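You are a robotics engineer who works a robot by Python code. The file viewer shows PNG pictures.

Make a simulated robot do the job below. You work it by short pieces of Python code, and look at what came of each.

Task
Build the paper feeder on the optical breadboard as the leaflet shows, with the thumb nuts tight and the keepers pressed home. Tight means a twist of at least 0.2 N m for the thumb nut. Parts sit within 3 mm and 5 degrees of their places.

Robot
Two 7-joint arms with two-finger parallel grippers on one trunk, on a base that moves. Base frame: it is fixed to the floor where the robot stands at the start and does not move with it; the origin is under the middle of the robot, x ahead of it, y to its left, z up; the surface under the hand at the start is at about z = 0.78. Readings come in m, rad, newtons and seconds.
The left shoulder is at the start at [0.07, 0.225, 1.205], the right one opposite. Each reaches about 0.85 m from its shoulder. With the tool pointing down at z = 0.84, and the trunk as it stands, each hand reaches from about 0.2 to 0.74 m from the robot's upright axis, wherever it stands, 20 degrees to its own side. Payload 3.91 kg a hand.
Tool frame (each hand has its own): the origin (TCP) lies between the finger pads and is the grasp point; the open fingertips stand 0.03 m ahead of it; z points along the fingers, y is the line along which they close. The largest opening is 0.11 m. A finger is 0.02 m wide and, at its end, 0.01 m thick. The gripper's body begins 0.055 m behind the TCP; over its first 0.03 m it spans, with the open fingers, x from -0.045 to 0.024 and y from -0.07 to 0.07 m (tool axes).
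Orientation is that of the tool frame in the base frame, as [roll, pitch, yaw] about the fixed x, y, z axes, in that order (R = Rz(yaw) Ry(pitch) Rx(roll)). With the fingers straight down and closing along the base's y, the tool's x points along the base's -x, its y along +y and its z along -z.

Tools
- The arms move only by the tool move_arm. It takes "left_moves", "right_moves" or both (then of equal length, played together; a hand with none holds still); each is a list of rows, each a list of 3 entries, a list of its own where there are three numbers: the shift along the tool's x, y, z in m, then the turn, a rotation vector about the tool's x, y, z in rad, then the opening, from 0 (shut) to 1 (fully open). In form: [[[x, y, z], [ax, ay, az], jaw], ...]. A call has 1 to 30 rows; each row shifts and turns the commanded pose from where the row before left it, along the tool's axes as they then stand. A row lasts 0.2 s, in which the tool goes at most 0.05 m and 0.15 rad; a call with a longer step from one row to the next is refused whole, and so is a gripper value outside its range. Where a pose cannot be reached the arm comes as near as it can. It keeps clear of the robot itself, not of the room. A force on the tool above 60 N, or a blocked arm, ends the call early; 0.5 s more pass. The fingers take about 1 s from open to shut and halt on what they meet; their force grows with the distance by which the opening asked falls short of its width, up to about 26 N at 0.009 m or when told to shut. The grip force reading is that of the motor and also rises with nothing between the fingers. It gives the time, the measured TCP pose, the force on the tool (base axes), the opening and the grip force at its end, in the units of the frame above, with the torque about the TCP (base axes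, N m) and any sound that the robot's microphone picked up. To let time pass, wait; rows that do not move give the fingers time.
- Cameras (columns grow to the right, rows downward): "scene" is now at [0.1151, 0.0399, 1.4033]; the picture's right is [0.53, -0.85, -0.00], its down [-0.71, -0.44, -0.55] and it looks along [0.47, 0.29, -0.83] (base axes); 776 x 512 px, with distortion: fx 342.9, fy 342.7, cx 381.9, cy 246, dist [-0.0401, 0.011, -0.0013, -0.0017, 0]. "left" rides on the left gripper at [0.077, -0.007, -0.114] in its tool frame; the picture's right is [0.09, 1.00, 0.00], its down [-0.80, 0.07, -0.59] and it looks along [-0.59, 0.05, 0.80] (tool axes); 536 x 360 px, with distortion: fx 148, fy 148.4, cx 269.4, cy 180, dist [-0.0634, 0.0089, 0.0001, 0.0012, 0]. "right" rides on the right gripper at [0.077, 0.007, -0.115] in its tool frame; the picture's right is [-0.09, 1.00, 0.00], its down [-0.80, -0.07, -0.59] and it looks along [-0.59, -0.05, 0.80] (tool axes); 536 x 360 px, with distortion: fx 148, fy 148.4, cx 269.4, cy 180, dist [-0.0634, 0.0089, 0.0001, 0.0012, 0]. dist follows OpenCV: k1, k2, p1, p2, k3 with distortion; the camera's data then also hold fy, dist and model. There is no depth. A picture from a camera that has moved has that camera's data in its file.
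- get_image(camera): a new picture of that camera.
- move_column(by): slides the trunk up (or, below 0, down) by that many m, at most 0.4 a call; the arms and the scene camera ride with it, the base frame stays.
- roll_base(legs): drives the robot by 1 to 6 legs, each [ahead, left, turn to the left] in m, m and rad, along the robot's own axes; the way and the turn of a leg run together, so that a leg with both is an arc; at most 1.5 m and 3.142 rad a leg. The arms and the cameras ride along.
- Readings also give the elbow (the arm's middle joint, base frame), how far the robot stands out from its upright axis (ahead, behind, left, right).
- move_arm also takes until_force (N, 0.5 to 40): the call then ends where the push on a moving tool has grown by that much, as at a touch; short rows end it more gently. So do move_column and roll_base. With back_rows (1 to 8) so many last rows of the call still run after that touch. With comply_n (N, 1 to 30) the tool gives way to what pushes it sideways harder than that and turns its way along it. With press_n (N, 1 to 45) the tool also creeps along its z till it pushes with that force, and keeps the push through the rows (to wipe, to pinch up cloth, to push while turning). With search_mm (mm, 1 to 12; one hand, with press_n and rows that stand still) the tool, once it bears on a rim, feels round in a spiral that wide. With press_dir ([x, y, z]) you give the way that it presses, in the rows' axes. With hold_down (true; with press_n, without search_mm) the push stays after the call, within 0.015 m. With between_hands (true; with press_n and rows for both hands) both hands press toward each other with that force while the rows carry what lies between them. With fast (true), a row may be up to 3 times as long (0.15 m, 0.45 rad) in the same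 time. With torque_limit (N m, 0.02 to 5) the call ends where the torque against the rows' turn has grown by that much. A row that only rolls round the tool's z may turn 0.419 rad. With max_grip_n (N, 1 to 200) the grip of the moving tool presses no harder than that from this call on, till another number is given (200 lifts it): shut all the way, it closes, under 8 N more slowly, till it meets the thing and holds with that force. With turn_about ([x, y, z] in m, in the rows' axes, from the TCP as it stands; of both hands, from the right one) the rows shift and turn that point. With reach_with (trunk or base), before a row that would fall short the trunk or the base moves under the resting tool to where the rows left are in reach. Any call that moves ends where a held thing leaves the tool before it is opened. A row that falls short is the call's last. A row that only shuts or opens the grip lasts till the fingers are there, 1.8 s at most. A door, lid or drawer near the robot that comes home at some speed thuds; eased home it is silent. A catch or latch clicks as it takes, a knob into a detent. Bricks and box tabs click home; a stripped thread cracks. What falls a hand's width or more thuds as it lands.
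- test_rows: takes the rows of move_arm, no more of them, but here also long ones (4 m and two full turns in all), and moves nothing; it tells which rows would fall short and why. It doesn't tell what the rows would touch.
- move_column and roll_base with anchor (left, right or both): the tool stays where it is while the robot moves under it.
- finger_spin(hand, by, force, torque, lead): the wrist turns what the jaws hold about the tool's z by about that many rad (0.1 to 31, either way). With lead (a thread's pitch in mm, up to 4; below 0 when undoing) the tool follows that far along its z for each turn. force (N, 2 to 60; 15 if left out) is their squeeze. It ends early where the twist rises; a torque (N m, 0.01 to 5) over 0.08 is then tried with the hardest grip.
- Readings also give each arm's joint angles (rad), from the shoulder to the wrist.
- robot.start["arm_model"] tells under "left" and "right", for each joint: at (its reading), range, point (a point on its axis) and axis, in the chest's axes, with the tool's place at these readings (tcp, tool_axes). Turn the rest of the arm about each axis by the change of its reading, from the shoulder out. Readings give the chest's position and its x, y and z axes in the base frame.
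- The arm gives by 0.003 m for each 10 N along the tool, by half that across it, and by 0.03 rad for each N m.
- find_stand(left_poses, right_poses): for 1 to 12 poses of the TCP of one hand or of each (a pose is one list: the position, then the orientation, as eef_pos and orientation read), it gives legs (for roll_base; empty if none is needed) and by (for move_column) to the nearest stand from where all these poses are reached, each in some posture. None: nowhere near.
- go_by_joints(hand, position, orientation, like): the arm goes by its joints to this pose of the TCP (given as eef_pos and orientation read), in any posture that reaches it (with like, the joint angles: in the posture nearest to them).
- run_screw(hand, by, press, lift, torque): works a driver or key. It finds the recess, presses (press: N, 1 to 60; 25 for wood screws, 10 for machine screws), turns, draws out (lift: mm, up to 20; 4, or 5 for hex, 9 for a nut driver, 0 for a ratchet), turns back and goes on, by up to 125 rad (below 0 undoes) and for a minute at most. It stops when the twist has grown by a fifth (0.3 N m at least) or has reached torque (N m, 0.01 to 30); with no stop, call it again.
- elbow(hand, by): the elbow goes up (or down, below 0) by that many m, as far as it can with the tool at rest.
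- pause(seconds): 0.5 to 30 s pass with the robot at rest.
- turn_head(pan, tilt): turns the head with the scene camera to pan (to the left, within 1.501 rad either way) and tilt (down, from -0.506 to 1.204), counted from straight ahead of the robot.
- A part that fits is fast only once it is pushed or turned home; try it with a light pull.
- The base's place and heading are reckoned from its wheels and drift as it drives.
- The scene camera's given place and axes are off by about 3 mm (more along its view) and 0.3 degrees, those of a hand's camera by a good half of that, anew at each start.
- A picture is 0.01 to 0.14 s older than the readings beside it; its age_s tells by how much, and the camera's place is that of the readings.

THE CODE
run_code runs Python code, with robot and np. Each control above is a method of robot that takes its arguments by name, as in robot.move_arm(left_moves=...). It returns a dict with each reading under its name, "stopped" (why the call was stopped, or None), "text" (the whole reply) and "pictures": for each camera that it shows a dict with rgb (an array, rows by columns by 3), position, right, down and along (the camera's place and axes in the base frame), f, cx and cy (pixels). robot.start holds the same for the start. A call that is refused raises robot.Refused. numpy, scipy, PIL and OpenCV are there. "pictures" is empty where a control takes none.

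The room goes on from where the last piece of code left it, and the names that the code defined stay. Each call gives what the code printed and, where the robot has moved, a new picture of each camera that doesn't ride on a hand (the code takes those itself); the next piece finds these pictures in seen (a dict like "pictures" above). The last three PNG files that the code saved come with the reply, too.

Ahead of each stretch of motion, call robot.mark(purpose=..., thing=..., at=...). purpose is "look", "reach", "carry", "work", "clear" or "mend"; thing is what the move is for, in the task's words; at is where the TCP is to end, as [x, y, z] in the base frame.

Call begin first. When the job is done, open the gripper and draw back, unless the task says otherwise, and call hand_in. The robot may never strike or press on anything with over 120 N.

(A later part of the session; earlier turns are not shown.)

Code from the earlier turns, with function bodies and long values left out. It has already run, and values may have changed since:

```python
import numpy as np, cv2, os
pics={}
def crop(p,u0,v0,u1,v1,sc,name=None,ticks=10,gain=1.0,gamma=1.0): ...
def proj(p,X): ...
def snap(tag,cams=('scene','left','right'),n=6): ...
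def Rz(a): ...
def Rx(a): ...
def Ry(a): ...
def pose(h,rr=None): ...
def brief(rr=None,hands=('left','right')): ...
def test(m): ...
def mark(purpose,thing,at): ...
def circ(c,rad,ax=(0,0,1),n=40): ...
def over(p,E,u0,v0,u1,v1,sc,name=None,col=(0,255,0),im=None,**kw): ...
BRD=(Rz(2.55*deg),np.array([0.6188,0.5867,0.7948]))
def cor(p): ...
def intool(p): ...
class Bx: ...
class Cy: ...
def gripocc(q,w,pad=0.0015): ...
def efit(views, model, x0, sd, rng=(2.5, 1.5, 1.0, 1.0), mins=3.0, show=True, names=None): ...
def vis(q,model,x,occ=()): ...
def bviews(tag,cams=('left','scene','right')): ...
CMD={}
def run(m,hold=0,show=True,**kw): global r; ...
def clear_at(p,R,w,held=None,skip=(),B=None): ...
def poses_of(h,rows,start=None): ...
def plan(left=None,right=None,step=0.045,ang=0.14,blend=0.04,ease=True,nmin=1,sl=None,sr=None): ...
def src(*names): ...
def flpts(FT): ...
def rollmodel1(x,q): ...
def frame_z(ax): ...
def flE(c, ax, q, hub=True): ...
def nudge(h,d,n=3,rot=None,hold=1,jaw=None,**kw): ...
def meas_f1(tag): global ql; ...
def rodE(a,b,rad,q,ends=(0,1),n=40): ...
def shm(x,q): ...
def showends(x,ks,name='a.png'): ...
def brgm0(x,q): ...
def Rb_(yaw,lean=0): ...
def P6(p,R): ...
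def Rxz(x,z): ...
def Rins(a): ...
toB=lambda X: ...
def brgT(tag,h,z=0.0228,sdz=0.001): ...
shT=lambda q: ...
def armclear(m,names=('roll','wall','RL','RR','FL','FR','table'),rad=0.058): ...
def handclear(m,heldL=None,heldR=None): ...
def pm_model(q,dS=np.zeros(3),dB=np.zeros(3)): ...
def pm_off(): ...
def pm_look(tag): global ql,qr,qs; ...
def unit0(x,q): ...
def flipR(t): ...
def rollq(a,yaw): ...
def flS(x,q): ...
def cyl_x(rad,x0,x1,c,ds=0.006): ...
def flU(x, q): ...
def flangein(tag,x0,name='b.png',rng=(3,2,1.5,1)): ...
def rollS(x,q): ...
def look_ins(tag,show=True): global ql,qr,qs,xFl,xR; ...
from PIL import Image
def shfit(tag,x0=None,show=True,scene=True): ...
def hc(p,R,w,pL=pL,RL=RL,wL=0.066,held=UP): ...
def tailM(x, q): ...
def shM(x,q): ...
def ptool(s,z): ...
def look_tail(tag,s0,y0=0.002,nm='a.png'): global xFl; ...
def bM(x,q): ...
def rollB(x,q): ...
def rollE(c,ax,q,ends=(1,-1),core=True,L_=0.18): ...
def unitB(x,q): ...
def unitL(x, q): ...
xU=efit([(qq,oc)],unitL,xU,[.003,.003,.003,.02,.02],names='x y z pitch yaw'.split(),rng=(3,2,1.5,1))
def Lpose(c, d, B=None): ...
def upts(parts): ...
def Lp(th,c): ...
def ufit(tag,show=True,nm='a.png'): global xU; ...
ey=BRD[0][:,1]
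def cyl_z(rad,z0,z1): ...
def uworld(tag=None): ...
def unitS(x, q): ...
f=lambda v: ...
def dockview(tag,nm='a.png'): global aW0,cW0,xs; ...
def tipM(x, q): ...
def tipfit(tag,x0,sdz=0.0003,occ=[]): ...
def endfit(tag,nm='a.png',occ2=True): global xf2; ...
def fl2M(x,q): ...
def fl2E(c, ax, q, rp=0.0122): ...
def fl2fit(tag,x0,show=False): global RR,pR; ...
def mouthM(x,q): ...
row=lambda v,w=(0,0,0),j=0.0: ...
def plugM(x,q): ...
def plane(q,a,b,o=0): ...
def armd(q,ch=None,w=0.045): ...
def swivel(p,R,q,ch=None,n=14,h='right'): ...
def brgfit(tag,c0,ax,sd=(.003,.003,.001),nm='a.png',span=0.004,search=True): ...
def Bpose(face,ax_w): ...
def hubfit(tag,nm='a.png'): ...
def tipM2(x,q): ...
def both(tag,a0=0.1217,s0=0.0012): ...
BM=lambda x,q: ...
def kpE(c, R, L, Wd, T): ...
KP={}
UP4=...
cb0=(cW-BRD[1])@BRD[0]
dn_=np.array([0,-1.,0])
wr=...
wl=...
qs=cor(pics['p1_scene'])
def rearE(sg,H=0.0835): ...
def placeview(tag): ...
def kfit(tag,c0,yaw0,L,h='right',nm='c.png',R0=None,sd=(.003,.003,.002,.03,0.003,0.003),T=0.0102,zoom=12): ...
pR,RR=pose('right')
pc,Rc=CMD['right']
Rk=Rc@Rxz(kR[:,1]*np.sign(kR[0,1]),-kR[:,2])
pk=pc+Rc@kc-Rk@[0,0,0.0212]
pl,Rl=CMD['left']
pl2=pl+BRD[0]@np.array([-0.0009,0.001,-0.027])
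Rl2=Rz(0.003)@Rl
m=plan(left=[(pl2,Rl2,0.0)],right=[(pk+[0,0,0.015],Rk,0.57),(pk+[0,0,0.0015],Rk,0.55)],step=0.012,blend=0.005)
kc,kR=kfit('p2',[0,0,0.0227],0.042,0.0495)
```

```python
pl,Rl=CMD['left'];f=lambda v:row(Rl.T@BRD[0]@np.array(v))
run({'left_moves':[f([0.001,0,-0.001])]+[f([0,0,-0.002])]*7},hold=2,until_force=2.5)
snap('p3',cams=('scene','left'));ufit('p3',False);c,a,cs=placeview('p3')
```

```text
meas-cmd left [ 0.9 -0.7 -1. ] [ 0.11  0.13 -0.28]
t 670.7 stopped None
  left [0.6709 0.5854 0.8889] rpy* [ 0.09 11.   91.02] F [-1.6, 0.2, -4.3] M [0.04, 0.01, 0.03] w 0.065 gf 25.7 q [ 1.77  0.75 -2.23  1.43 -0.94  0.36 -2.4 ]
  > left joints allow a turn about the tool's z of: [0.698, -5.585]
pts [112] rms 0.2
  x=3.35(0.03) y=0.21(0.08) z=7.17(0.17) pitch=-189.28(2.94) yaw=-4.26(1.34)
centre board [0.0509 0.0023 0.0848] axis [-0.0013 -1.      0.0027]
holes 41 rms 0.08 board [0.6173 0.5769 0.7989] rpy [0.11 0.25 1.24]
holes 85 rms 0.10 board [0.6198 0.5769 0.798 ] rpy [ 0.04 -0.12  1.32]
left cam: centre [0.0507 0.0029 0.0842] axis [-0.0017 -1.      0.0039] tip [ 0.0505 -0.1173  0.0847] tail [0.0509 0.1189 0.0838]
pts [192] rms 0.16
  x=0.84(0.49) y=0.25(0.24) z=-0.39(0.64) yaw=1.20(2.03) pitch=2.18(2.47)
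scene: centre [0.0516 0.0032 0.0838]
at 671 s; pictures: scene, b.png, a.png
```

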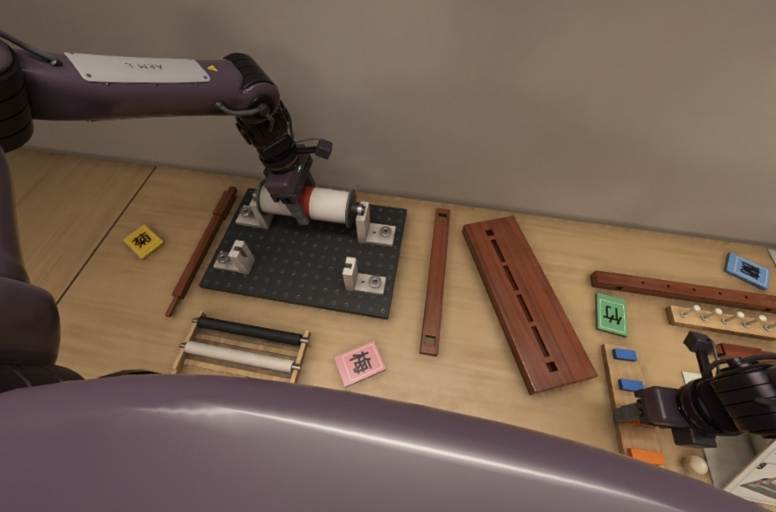

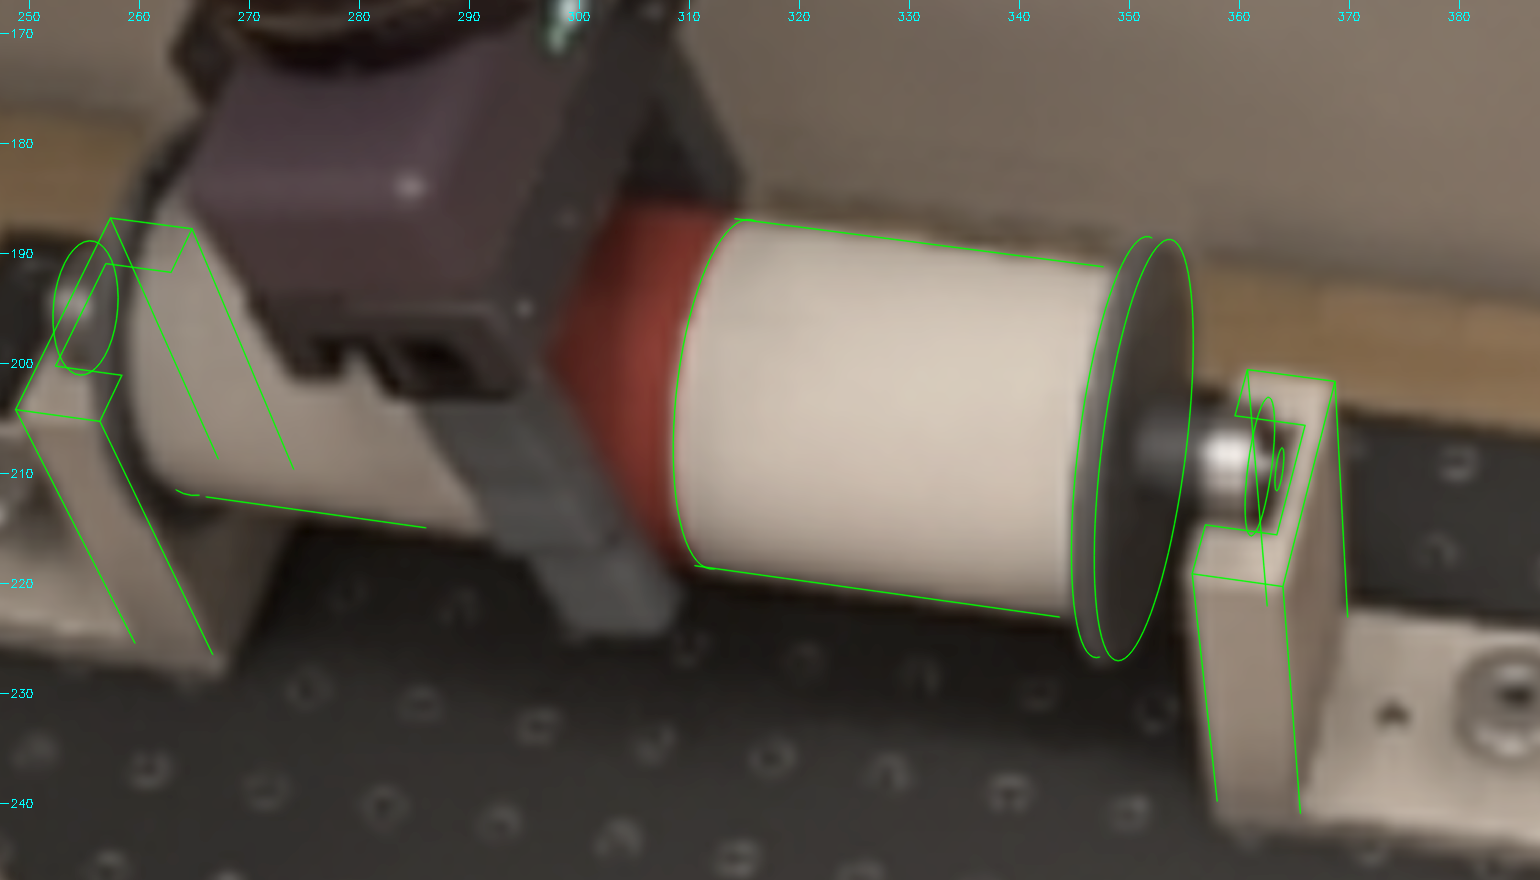

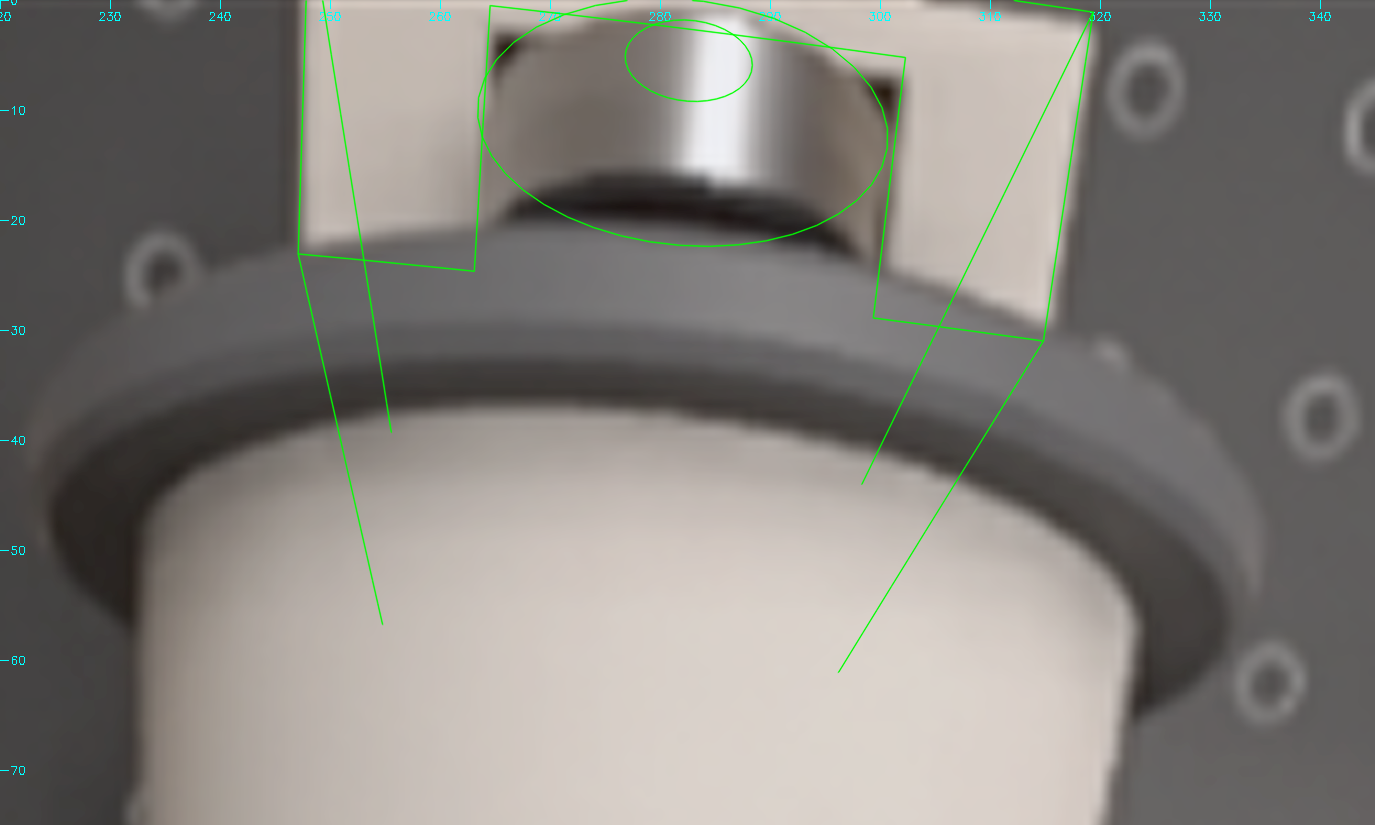

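```python
run({'left_moves':[f([-0.00025,-0.0007,-0.003])]*2+[f([0,0,-0.004])]*3+[f([0,0,-0.002])]*2+[f([0,0,-0.001])]*7},hold=2,until_force=4)
snap('p4',cams=('scene','left'));ufit('p4',False);c,a,cs=placeview('p4')
```

```text
t 674.1 stopped stopped in row 14 (left hand): the force on the tool changed by as much as was asked; the commanded pose now lies on the row's line, as far along as the tool got
  left [0.6693 0.5862 0.8625] rpy* [-0.09 11.34 90.91] F [0.1, 0.5, -2.3] M [0.05, 0.01, 0.01] w 0.065 gf 26.0 q [ 1.71  0.74 -2.23  1.4  -0.89  0.34 -2.4 ]
  > left joints allow a turn about the tool's z of: [0.698, -5.76]
  > stopped in row 14 (left hand): the force on the tool changed by as much as was asked; the commanded pose now lies on the row's line, as far along as the tool got
pts [116] rms 0.21
  x=3.37(0.03) y=0.15(0.08) z=7.08(0.17) pitch=-197.22(2.95) yaw=-4.13(1.34)
centre board [0.0494 0.0031 0.0585] axis [-0.0028 -1.      0.0008]
holes 43 rms 0.15 board [0.6173 0.5783 0.7986] rpy [-0.02  0.2   1.31]
holes 75 rms 0.09 board [0.6198 0.5769 0.798 ] rpy [ 0.06 -0.12  1.33]
left cam: centre [0.05   0.0024 0.0588] axis [-0.003  -1.      0.0008] tip [ 0.0497 -0.1178  0.0589] tail [0.0504 0.1184 0.0587]
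pts [183] rms 0.18
  x=0.56(0.50) y=-0.04(0.24) z=-0.42(0.69) yaw=4.21(2.15) pitch=0.75(2.53)
scene: centre [0.0506 0.0024 0.0583]
at 674 s; pictures: scene, b.png, a.png
```

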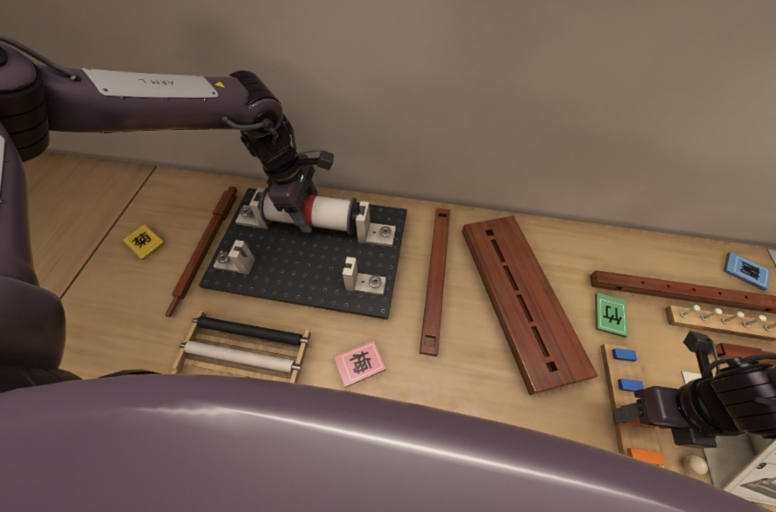

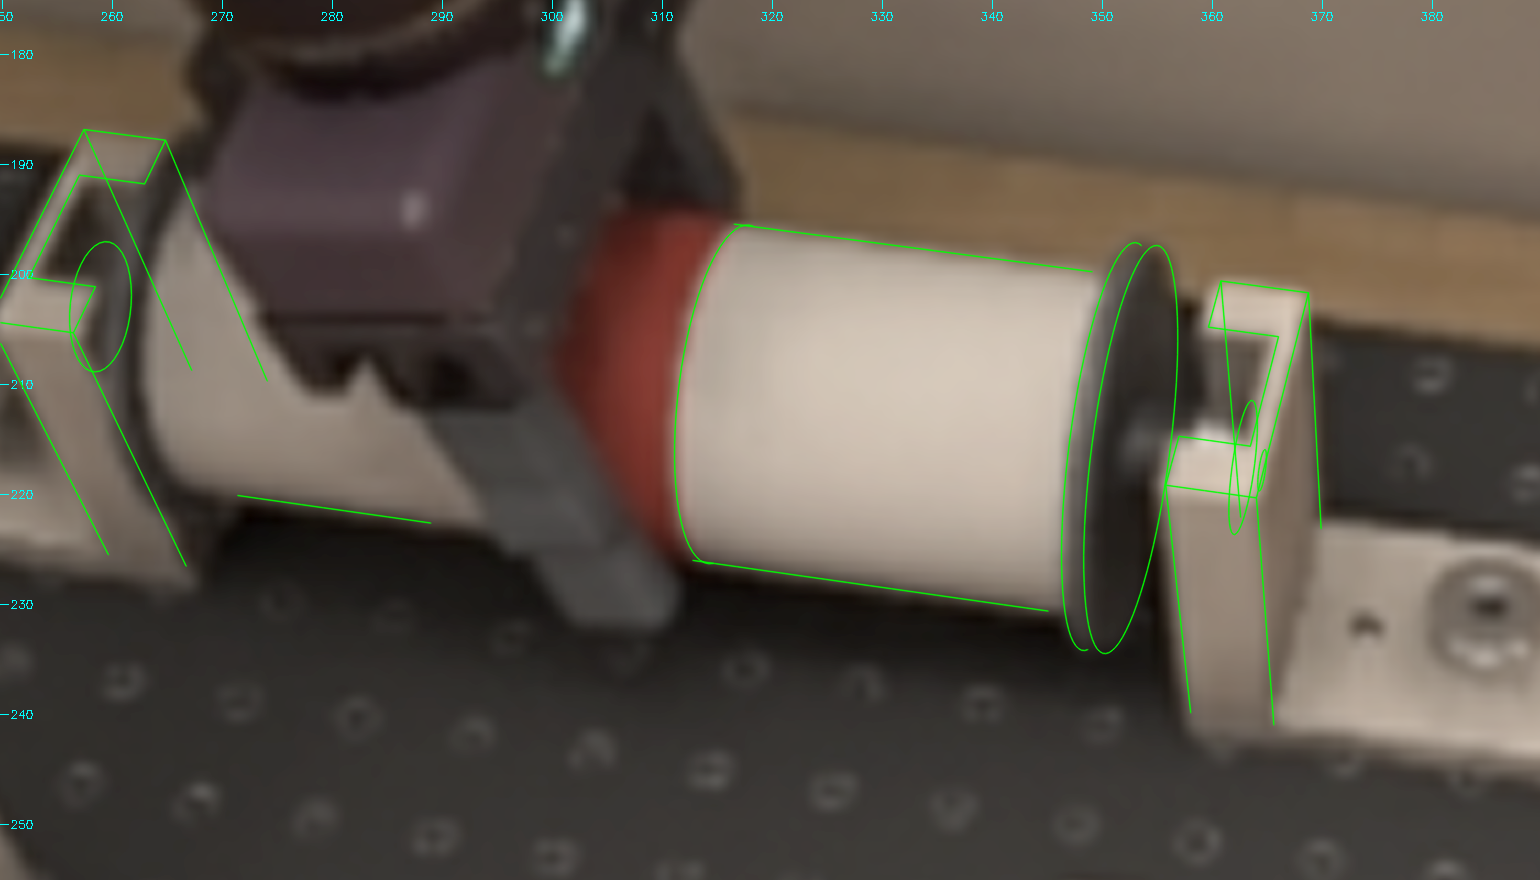

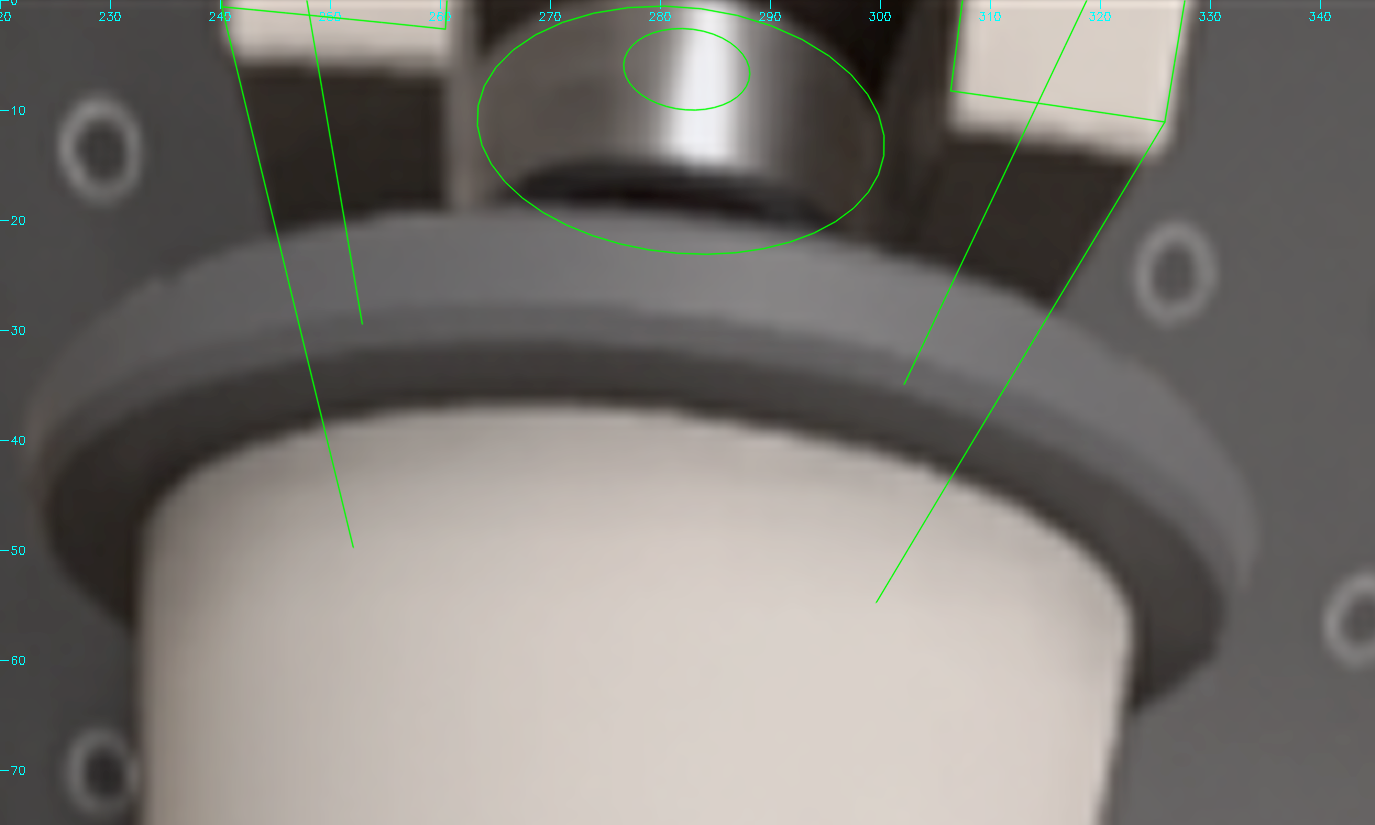

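```python
snap('z0')
for c in ('scene','left','right'):
    im=Image.fromarray(pics['z0_'+c]['rgb']);im=im.resize((im.width*2,im.height*2),Image.LANCZOS);im.save('z_'+c+'.png')
brief()
```

```text
t 674.1 stopped stopped in row 14 (left hand): the force on the tool changed by as much as was asked; the commanded pose now lies on the row's line, as far along as the tool got
  left [0.6693 0.5862 0.8625] rpy* [-0.09 11.34 90.91] F [0.1, 0.5, -2.3] M [0.05, 0.01, 0.01] w 0.065 gf 26.0 q [ 1.71  0.74 -2.23  1.4  -0.89  0.34 -2.4 ]
  right [ 0.3855 -0.0749  0.835 ] rpy* [   0.15    0.34 -177.77] F [-0.1, -0.4, 0.0] M [0.02, 0.0, 0.01] w 0.0609 gf 0.2 q [ 1.32  1.71 -1.92  2.16 -1.02 -0.3  -1.26]
  > left joints allow a turn about the tool's z of: [0.698, -5.76]
  > stopped in row 14 (left hand): the force on the tool changed by as much as was asked; the commanded pose now lies on the row's line, as far along as the tool got
at 674 s; pictures: z_scene.png, z_left.png, z_right.png
```

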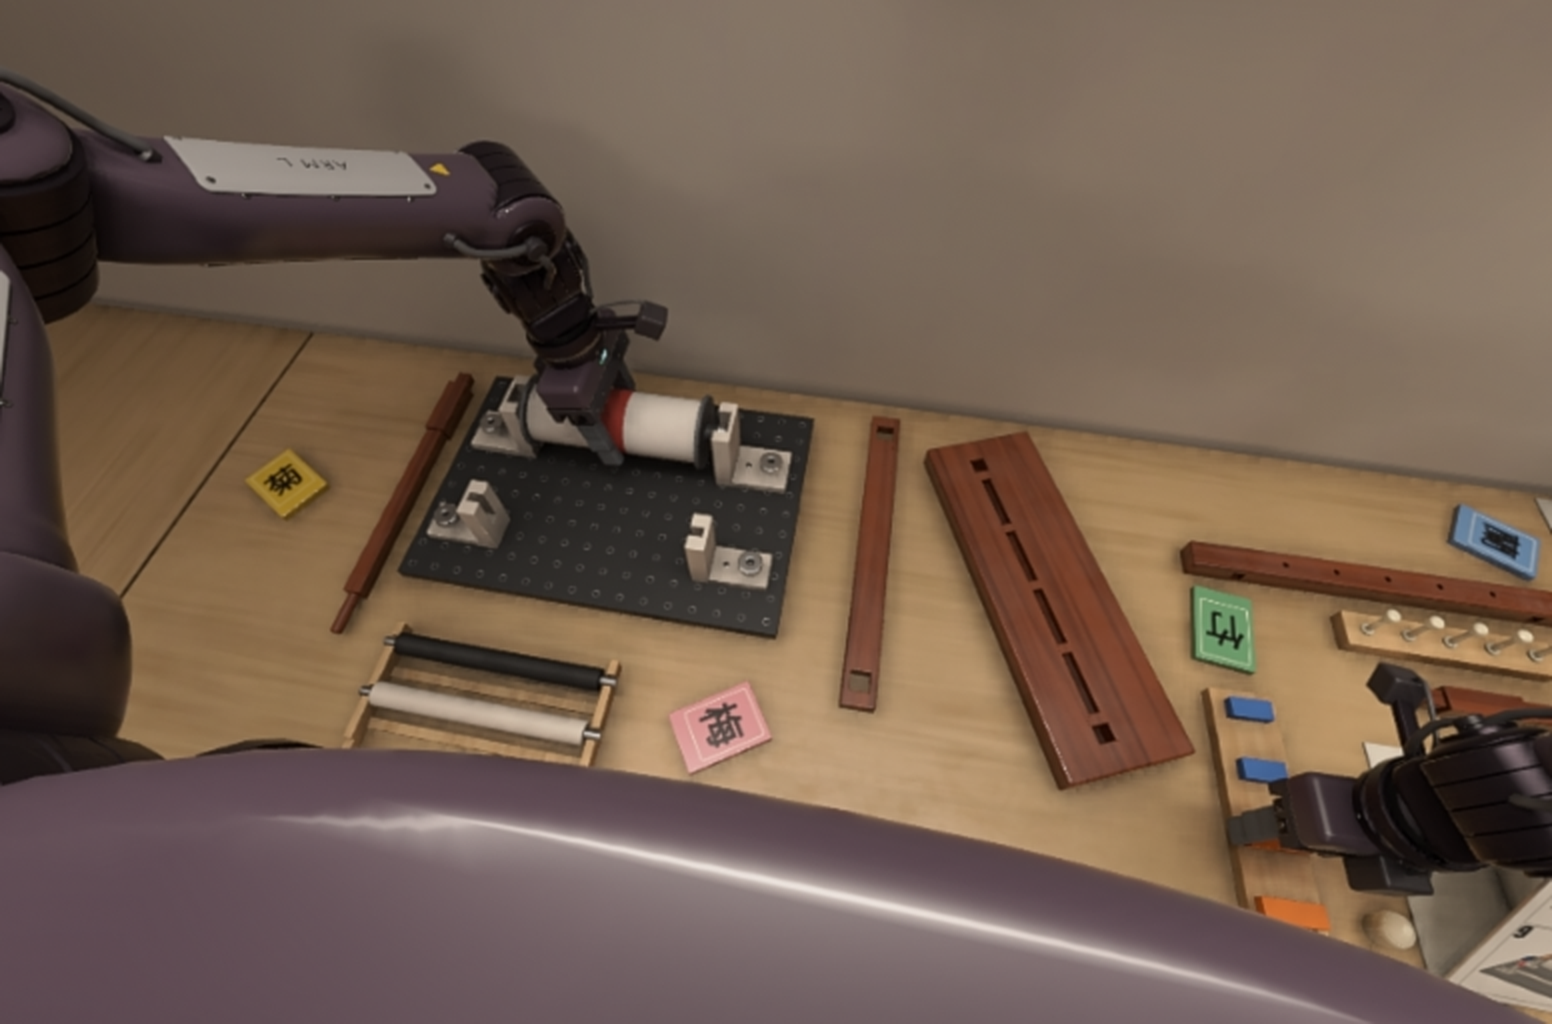

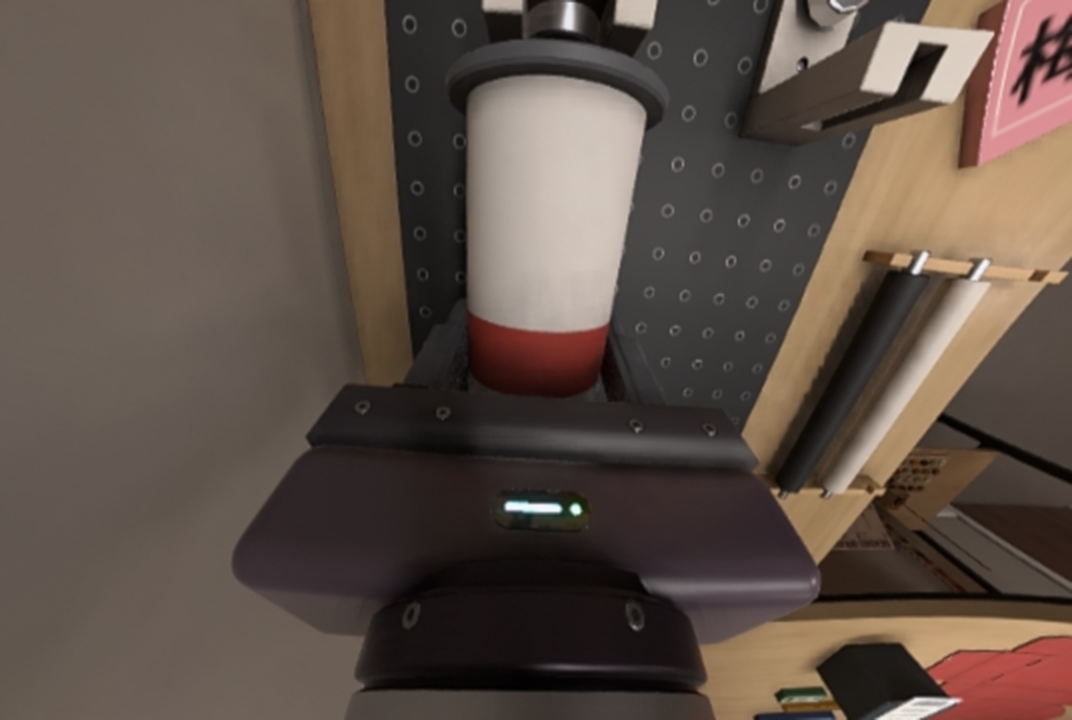

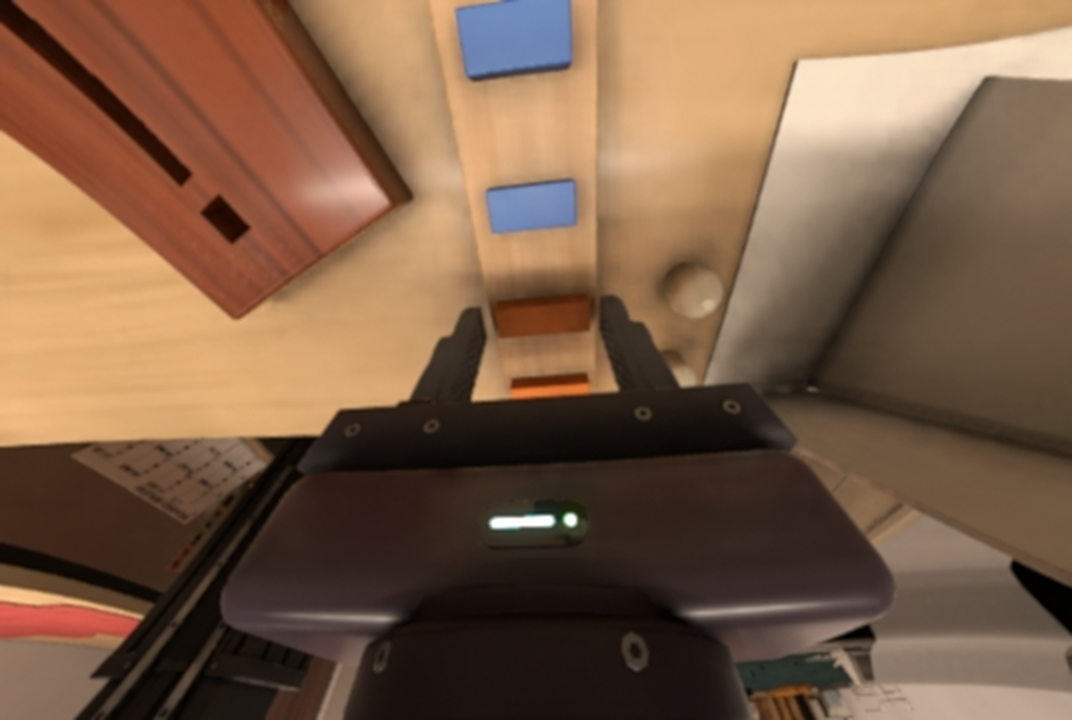

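```python
p=pics['leaf1'];print(p['rgb'].shape,p['position'],p['along'])
im=Image.fromarray(p['rgb']);im.resize((im.width*2,im.height*2),Image.LANCZOS).save('a.png')
print([k for k in pics.keys()][60:])
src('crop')
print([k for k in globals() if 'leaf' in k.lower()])
```

```text
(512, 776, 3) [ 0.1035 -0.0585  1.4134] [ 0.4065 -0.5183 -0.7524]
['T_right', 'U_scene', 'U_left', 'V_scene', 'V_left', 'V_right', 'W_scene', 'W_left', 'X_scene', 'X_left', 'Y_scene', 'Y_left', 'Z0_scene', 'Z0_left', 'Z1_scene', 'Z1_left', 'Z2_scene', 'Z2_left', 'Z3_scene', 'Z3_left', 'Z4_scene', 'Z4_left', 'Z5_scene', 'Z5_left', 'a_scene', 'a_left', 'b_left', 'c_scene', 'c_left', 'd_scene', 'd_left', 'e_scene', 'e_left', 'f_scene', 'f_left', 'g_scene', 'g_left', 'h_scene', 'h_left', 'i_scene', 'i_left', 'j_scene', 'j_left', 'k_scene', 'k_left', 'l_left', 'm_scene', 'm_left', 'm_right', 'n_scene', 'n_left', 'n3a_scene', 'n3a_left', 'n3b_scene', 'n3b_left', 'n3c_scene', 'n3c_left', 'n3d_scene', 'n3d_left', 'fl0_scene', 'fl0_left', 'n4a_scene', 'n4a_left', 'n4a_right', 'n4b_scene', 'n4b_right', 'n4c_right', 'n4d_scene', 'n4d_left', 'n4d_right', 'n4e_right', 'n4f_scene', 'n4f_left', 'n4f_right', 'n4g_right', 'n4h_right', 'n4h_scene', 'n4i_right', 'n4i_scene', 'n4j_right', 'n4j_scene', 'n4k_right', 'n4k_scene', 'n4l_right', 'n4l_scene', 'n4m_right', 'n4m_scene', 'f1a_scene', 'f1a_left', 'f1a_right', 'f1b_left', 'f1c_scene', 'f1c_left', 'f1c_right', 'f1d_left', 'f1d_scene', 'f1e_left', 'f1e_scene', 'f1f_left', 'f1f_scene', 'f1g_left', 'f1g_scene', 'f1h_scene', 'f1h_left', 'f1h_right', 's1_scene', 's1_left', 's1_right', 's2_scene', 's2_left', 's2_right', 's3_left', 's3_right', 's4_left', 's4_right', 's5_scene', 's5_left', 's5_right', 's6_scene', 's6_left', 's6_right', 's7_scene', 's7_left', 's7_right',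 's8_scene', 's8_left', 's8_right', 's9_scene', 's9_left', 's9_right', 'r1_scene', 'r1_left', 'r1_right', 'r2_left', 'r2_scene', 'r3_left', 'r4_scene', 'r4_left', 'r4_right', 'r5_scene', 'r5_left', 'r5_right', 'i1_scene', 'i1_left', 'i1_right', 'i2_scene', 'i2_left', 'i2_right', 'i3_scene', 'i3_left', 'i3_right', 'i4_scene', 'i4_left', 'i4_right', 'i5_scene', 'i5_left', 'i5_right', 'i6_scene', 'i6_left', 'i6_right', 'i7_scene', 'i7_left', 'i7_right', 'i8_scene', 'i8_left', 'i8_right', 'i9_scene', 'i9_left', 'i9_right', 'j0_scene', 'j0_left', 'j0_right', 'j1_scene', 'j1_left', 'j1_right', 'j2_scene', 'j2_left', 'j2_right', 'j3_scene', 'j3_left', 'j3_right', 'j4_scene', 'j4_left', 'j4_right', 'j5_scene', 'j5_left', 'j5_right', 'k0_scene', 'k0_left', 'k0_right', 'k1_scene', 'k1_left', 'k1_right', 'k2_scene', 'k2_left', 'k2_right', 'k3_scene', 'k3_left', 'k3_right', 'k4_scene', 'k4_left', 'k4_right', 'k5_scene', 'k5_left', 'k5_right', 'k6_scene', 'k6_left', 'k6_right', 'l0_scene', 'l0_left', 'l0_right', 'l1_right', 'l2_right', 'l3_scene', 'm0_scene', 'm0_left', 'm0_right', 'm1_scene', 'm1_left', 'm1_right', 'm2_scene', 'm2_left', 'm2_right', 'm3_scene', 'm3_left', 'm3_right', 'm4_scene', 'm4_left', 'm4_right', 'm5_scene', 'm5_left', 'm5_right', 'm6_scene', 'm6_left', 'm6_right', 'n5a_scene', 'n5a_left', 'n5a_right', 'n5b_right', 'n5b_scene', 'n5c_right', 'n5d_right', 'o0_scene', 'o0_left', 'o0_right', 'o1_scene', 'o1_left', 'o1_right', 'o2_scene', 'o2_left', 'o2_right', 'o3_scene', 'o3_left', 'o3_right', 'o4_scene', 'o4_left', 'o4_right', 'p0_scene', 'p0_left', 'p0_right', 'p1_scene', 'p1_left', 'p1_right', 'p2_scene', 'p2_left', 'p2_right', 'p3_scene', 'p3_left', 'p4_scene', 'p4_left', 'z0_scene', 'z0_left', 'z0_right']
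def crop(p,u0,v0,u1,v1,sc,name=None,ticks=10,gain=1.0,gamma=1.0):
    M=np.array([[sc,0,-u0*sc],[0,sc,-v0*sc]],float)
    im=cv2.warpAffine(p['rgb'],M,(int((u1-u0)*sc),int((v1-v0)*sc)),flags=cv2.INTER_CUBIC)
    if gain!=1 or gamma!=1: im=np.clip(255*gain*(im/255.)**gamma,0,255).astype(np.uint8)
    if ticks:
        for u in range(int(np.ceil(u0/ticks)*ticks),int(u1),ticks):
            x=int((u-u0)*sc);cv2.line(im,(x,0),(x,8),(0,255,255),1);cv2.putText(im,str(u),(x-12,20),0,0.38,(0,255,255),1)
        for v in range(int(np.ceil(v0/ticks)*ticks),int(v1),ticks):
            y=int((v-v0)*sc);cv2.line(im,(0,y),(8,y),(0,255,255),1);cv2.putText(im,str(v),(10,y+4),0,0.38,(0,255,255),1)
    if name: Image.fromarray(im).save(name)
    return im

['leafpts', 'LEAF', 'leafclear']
at 674 s; pictures: a.png
```

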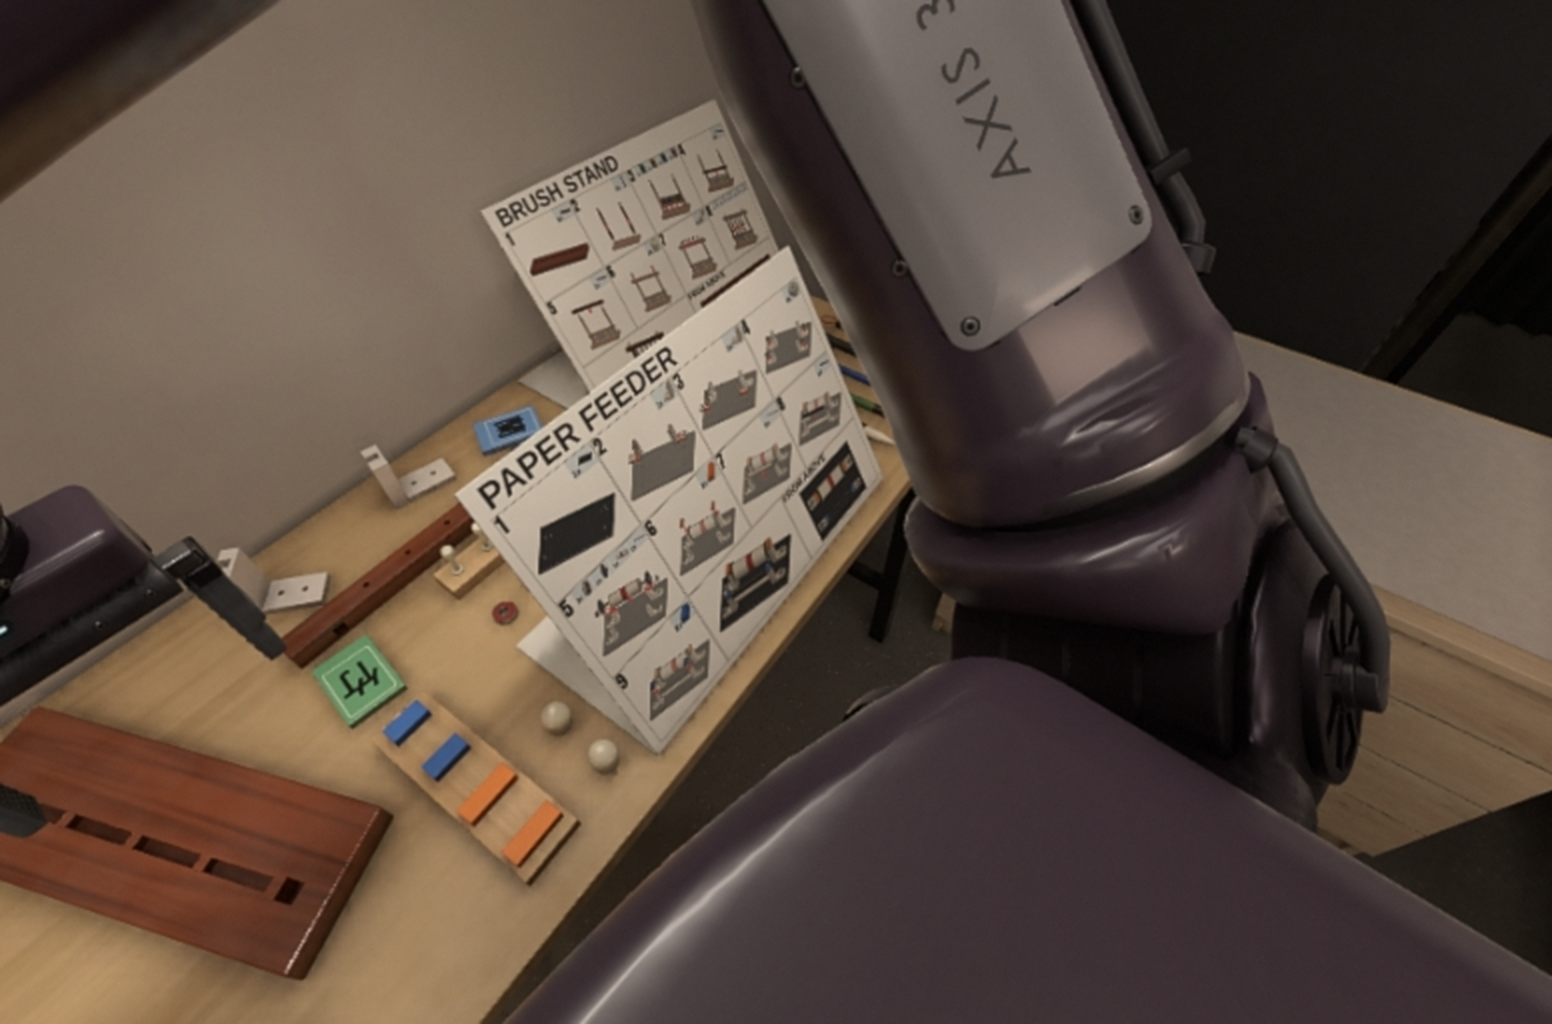

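```python
crop(p,315,220,385,295,13,name='a.png',ticks=0);crop(p,300,275,410,365,11,name='b.png',ticks=0)
# other stored pictures that look toward the leaflet
for k,q in pics.items():
    try:
        uv=proj(q,np.array([[0.38,-0.35,0.92]]))[0];d=(np.array([0.38,-0.35,0.92])-q['position'])
        if d@q['along']>0 and 0<uv[0]<q['rgb'].shape[1] and 0<uv[1]<q['rgb'].shape[0]: print(k,np.round(uv),np.round(q['position'],2),end=' | ')
    except Exception as e: pass
```

```text
s_scene [754. 442.] [0.12 0.04 1.4 ] | s_right [ 73. 114.] [0.37 0.04 1.2 ] | leaf1 [361. 259.] [ 0.1  -0.06  1.41] | L_left [ 39. 196.] [0.5  0.71 1.05] | M_scene [500. 336.] [ 0.26 -0.08  1.49] | N_scene [502. 335.] [ 0.26 -0.08  1.48] | O_scene [502. 335.] [ 0.26 -0.08  1.48] | T_left [274. 355.] [0.36 0.86 0.95] | Z3_left [338. 352.] [0.57 0.81 0.96] | Z4_left [364. 351.] [0.58 0.8  0.96] | c_left [273. 350.] [0.68 0.82 0.97] | f_left [448. 344.] [0.73 0.79 0.96] | k_left [348. 354.] [0.47 1.08 0.95] | l_left [350. 358.] [0.47 1.08 0.93] | n4a_scene [421. 371.] [ 0.25 -0.31  1.48] | n4b_scene [420. 372.] [ 0.25 -0.32  1.48] | n4b_right [360. 342.] [ 0.61 -0.9   0.95] | n4c_right [362. 357.] [ 0.61 -0.9   0.93] | n4d_right [394. 243.] [0.64 0.15 1.23] | n4e_right [394. 243.] [0.64 0.15 1.23] | n4f_right [117. 336.] [0.65 0.49 0.97] | n4g_right [117. 336.] [0.65 0.49 0.97] | n4h_right [117. 338.] [0.65 0.49 0.97] | n4j_right [164. 345.] [0.66 0.49 0.95] | s2_right [298. 351.] [0.31 0.73 0.96] | s3_right [297. 358.] [0.31 0.73 0.94] | s4_right [297. 358.] [0.31 0.73 0.94] | s5_right [296. 349.] [0.31 0.73 0.97] | s6_left [263. 109.] [0.61 0.9  0.95] | s6_right [256. 319.] [0.54 0.72 1.09] | s7_left [264. 110.] [0.61 0.87 0.94] | s7_right [256. 319.] [0.54 0.72 1.09] | s8_left [263. 110.] [0.61 0.86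 0.94] | s8_right [256. 318.] [0.55 0.72 1.09] | s9_left [263. 110.] [0.61 0.86 0.94] | s9_right [257. 318.] [0.55 0.72 1.09] | r1_left [341.  88.] [0.33 1.08 0.96] | r2_left [346.  89.] [0.37 1.01 0.96] | r3_left [345.  89.] [0.37 1.01 0.96] | k6_right [410. 326.] [0.29 0.55 1.  ] | l0_right [386. 312.] [0.36 0.23 1.  ] | l1_right [397. 340.] [0.37 0.22 0.95] | l2_right [397. 341.] [0.37 0.22 0.95] | n5a_right [225. 276.] [ 0.56 -0.03  0.97] | n5b_right [199. 302.] [ 0.55 -0.11  0.92] | n5c_right [196. 317.] [ 0.55 -0.11  0.91] | n5d_right [196. 313.] [ 0.55 -0.11  0.91] |
at 674 s; pictures: a.png, b.png
```

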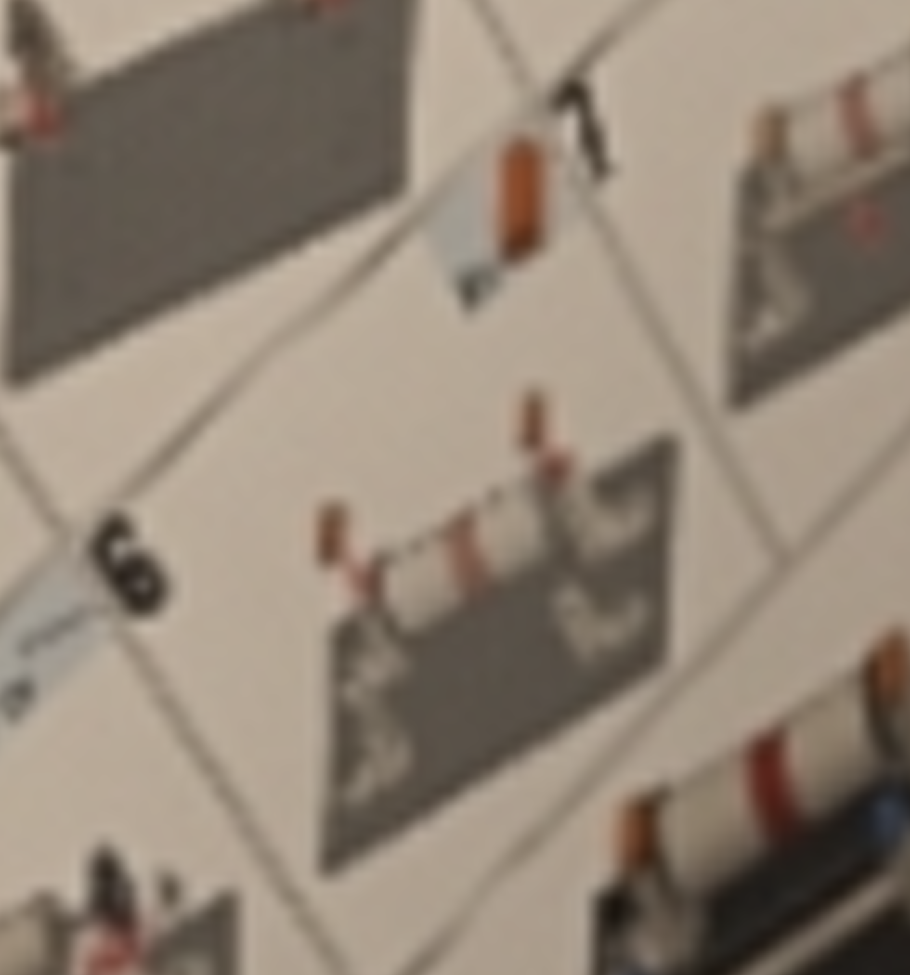

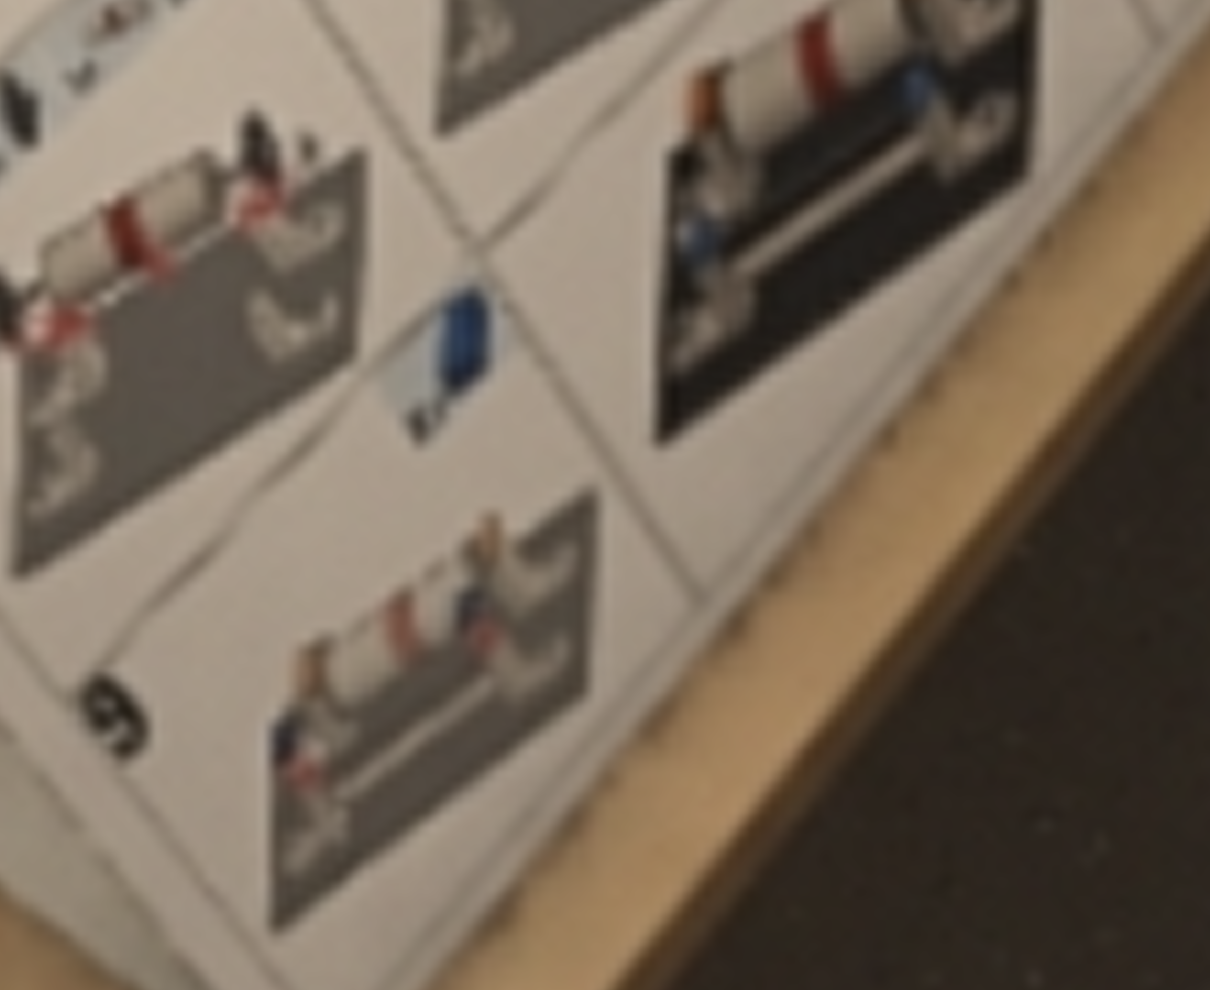

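```python
CMD['left']=pose('left');pL,RL=pose('left')
mark('carry','paper roll unit',pL-ey*0.002)
d=RL.T@(-ey*0.001)
m={'left_moves':[row(d),row(d),row([0,0,0]),row([0,0,0])],'right_moves':[row([0,0,0],j=0.50)]*4}
run(m,until_force=4)
snap('p5',('scene','left'));ufit('p5',show=False);placeview('p5')
```

```text
meas-cmd left [ 0.4 -1.3  1.2] [0. 0. 0.]
  meas-cmd right [ 0.5 -0.1  0.9] [ 0.24  0.23 -0.2 ]
t 675.0 stopped None
  left [0.6697 0.5829 0.8637] rpy* [-0.09 11.34 90.91] F [-0.3, -0.4, -2.4] M [0.06, -0.02, -0.01] w 0.065 gf 25.9 q [ 1.71  0.73 -2.23  1.4  -0.89  0.34 -2.4 ]
  right [ 0.3863 -0.0755  0.833 ] rpy* [  -0.09    0.11 -177.77] F [-1.2, 0.8, -0.1] M [0.02, -0.02, 0.02] w 0.0547 gf 0.0 q [ 1.32  1.71 -1.92  2.16 -1.03 -0.29 -1.25]
  > left joints allow a turn about the tool's z of: [0.698, -5.76]
  > right joints allow a turn about the tool's z of: [4.189, -1.745]
pts [113] rms 0.2
  x=3.35(0.03) y=0.21(0.08) z=7.12(0.18) pitch=-196.71(2.95) yaw=-5.27(1.34)
centre board [ 0.0497 -0.0002  0.0597] axis [-0.0016 -1.      0.0013]
holes 42 rms 0.07 board [0.6171 0.5771 0.7987] rpy [0.04 0.14 1.34]
holes 75 rms 0.10 board [0.6197 0.5769 0.798 ] rpy [ 0.04 -0.09  1.33]
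left cam: centre [ 0.0493 -0.0004  0.0591] axis [-0.0023 -1.      0.0014] tip [ 0.049  -0.1206  0.0593] tail [0.0496 0.1156 0.0589]
pts [185] rms 0.19
  x=1.29(0.50) y=0.57(0.28) z=-1.20(0.69) yaw=2.96(2.38) pitch=0.86(2.94)
scene: centre [0.0506 0.0002 0.0579]
at 675 s; pictures: scene, b.png, a.png
```

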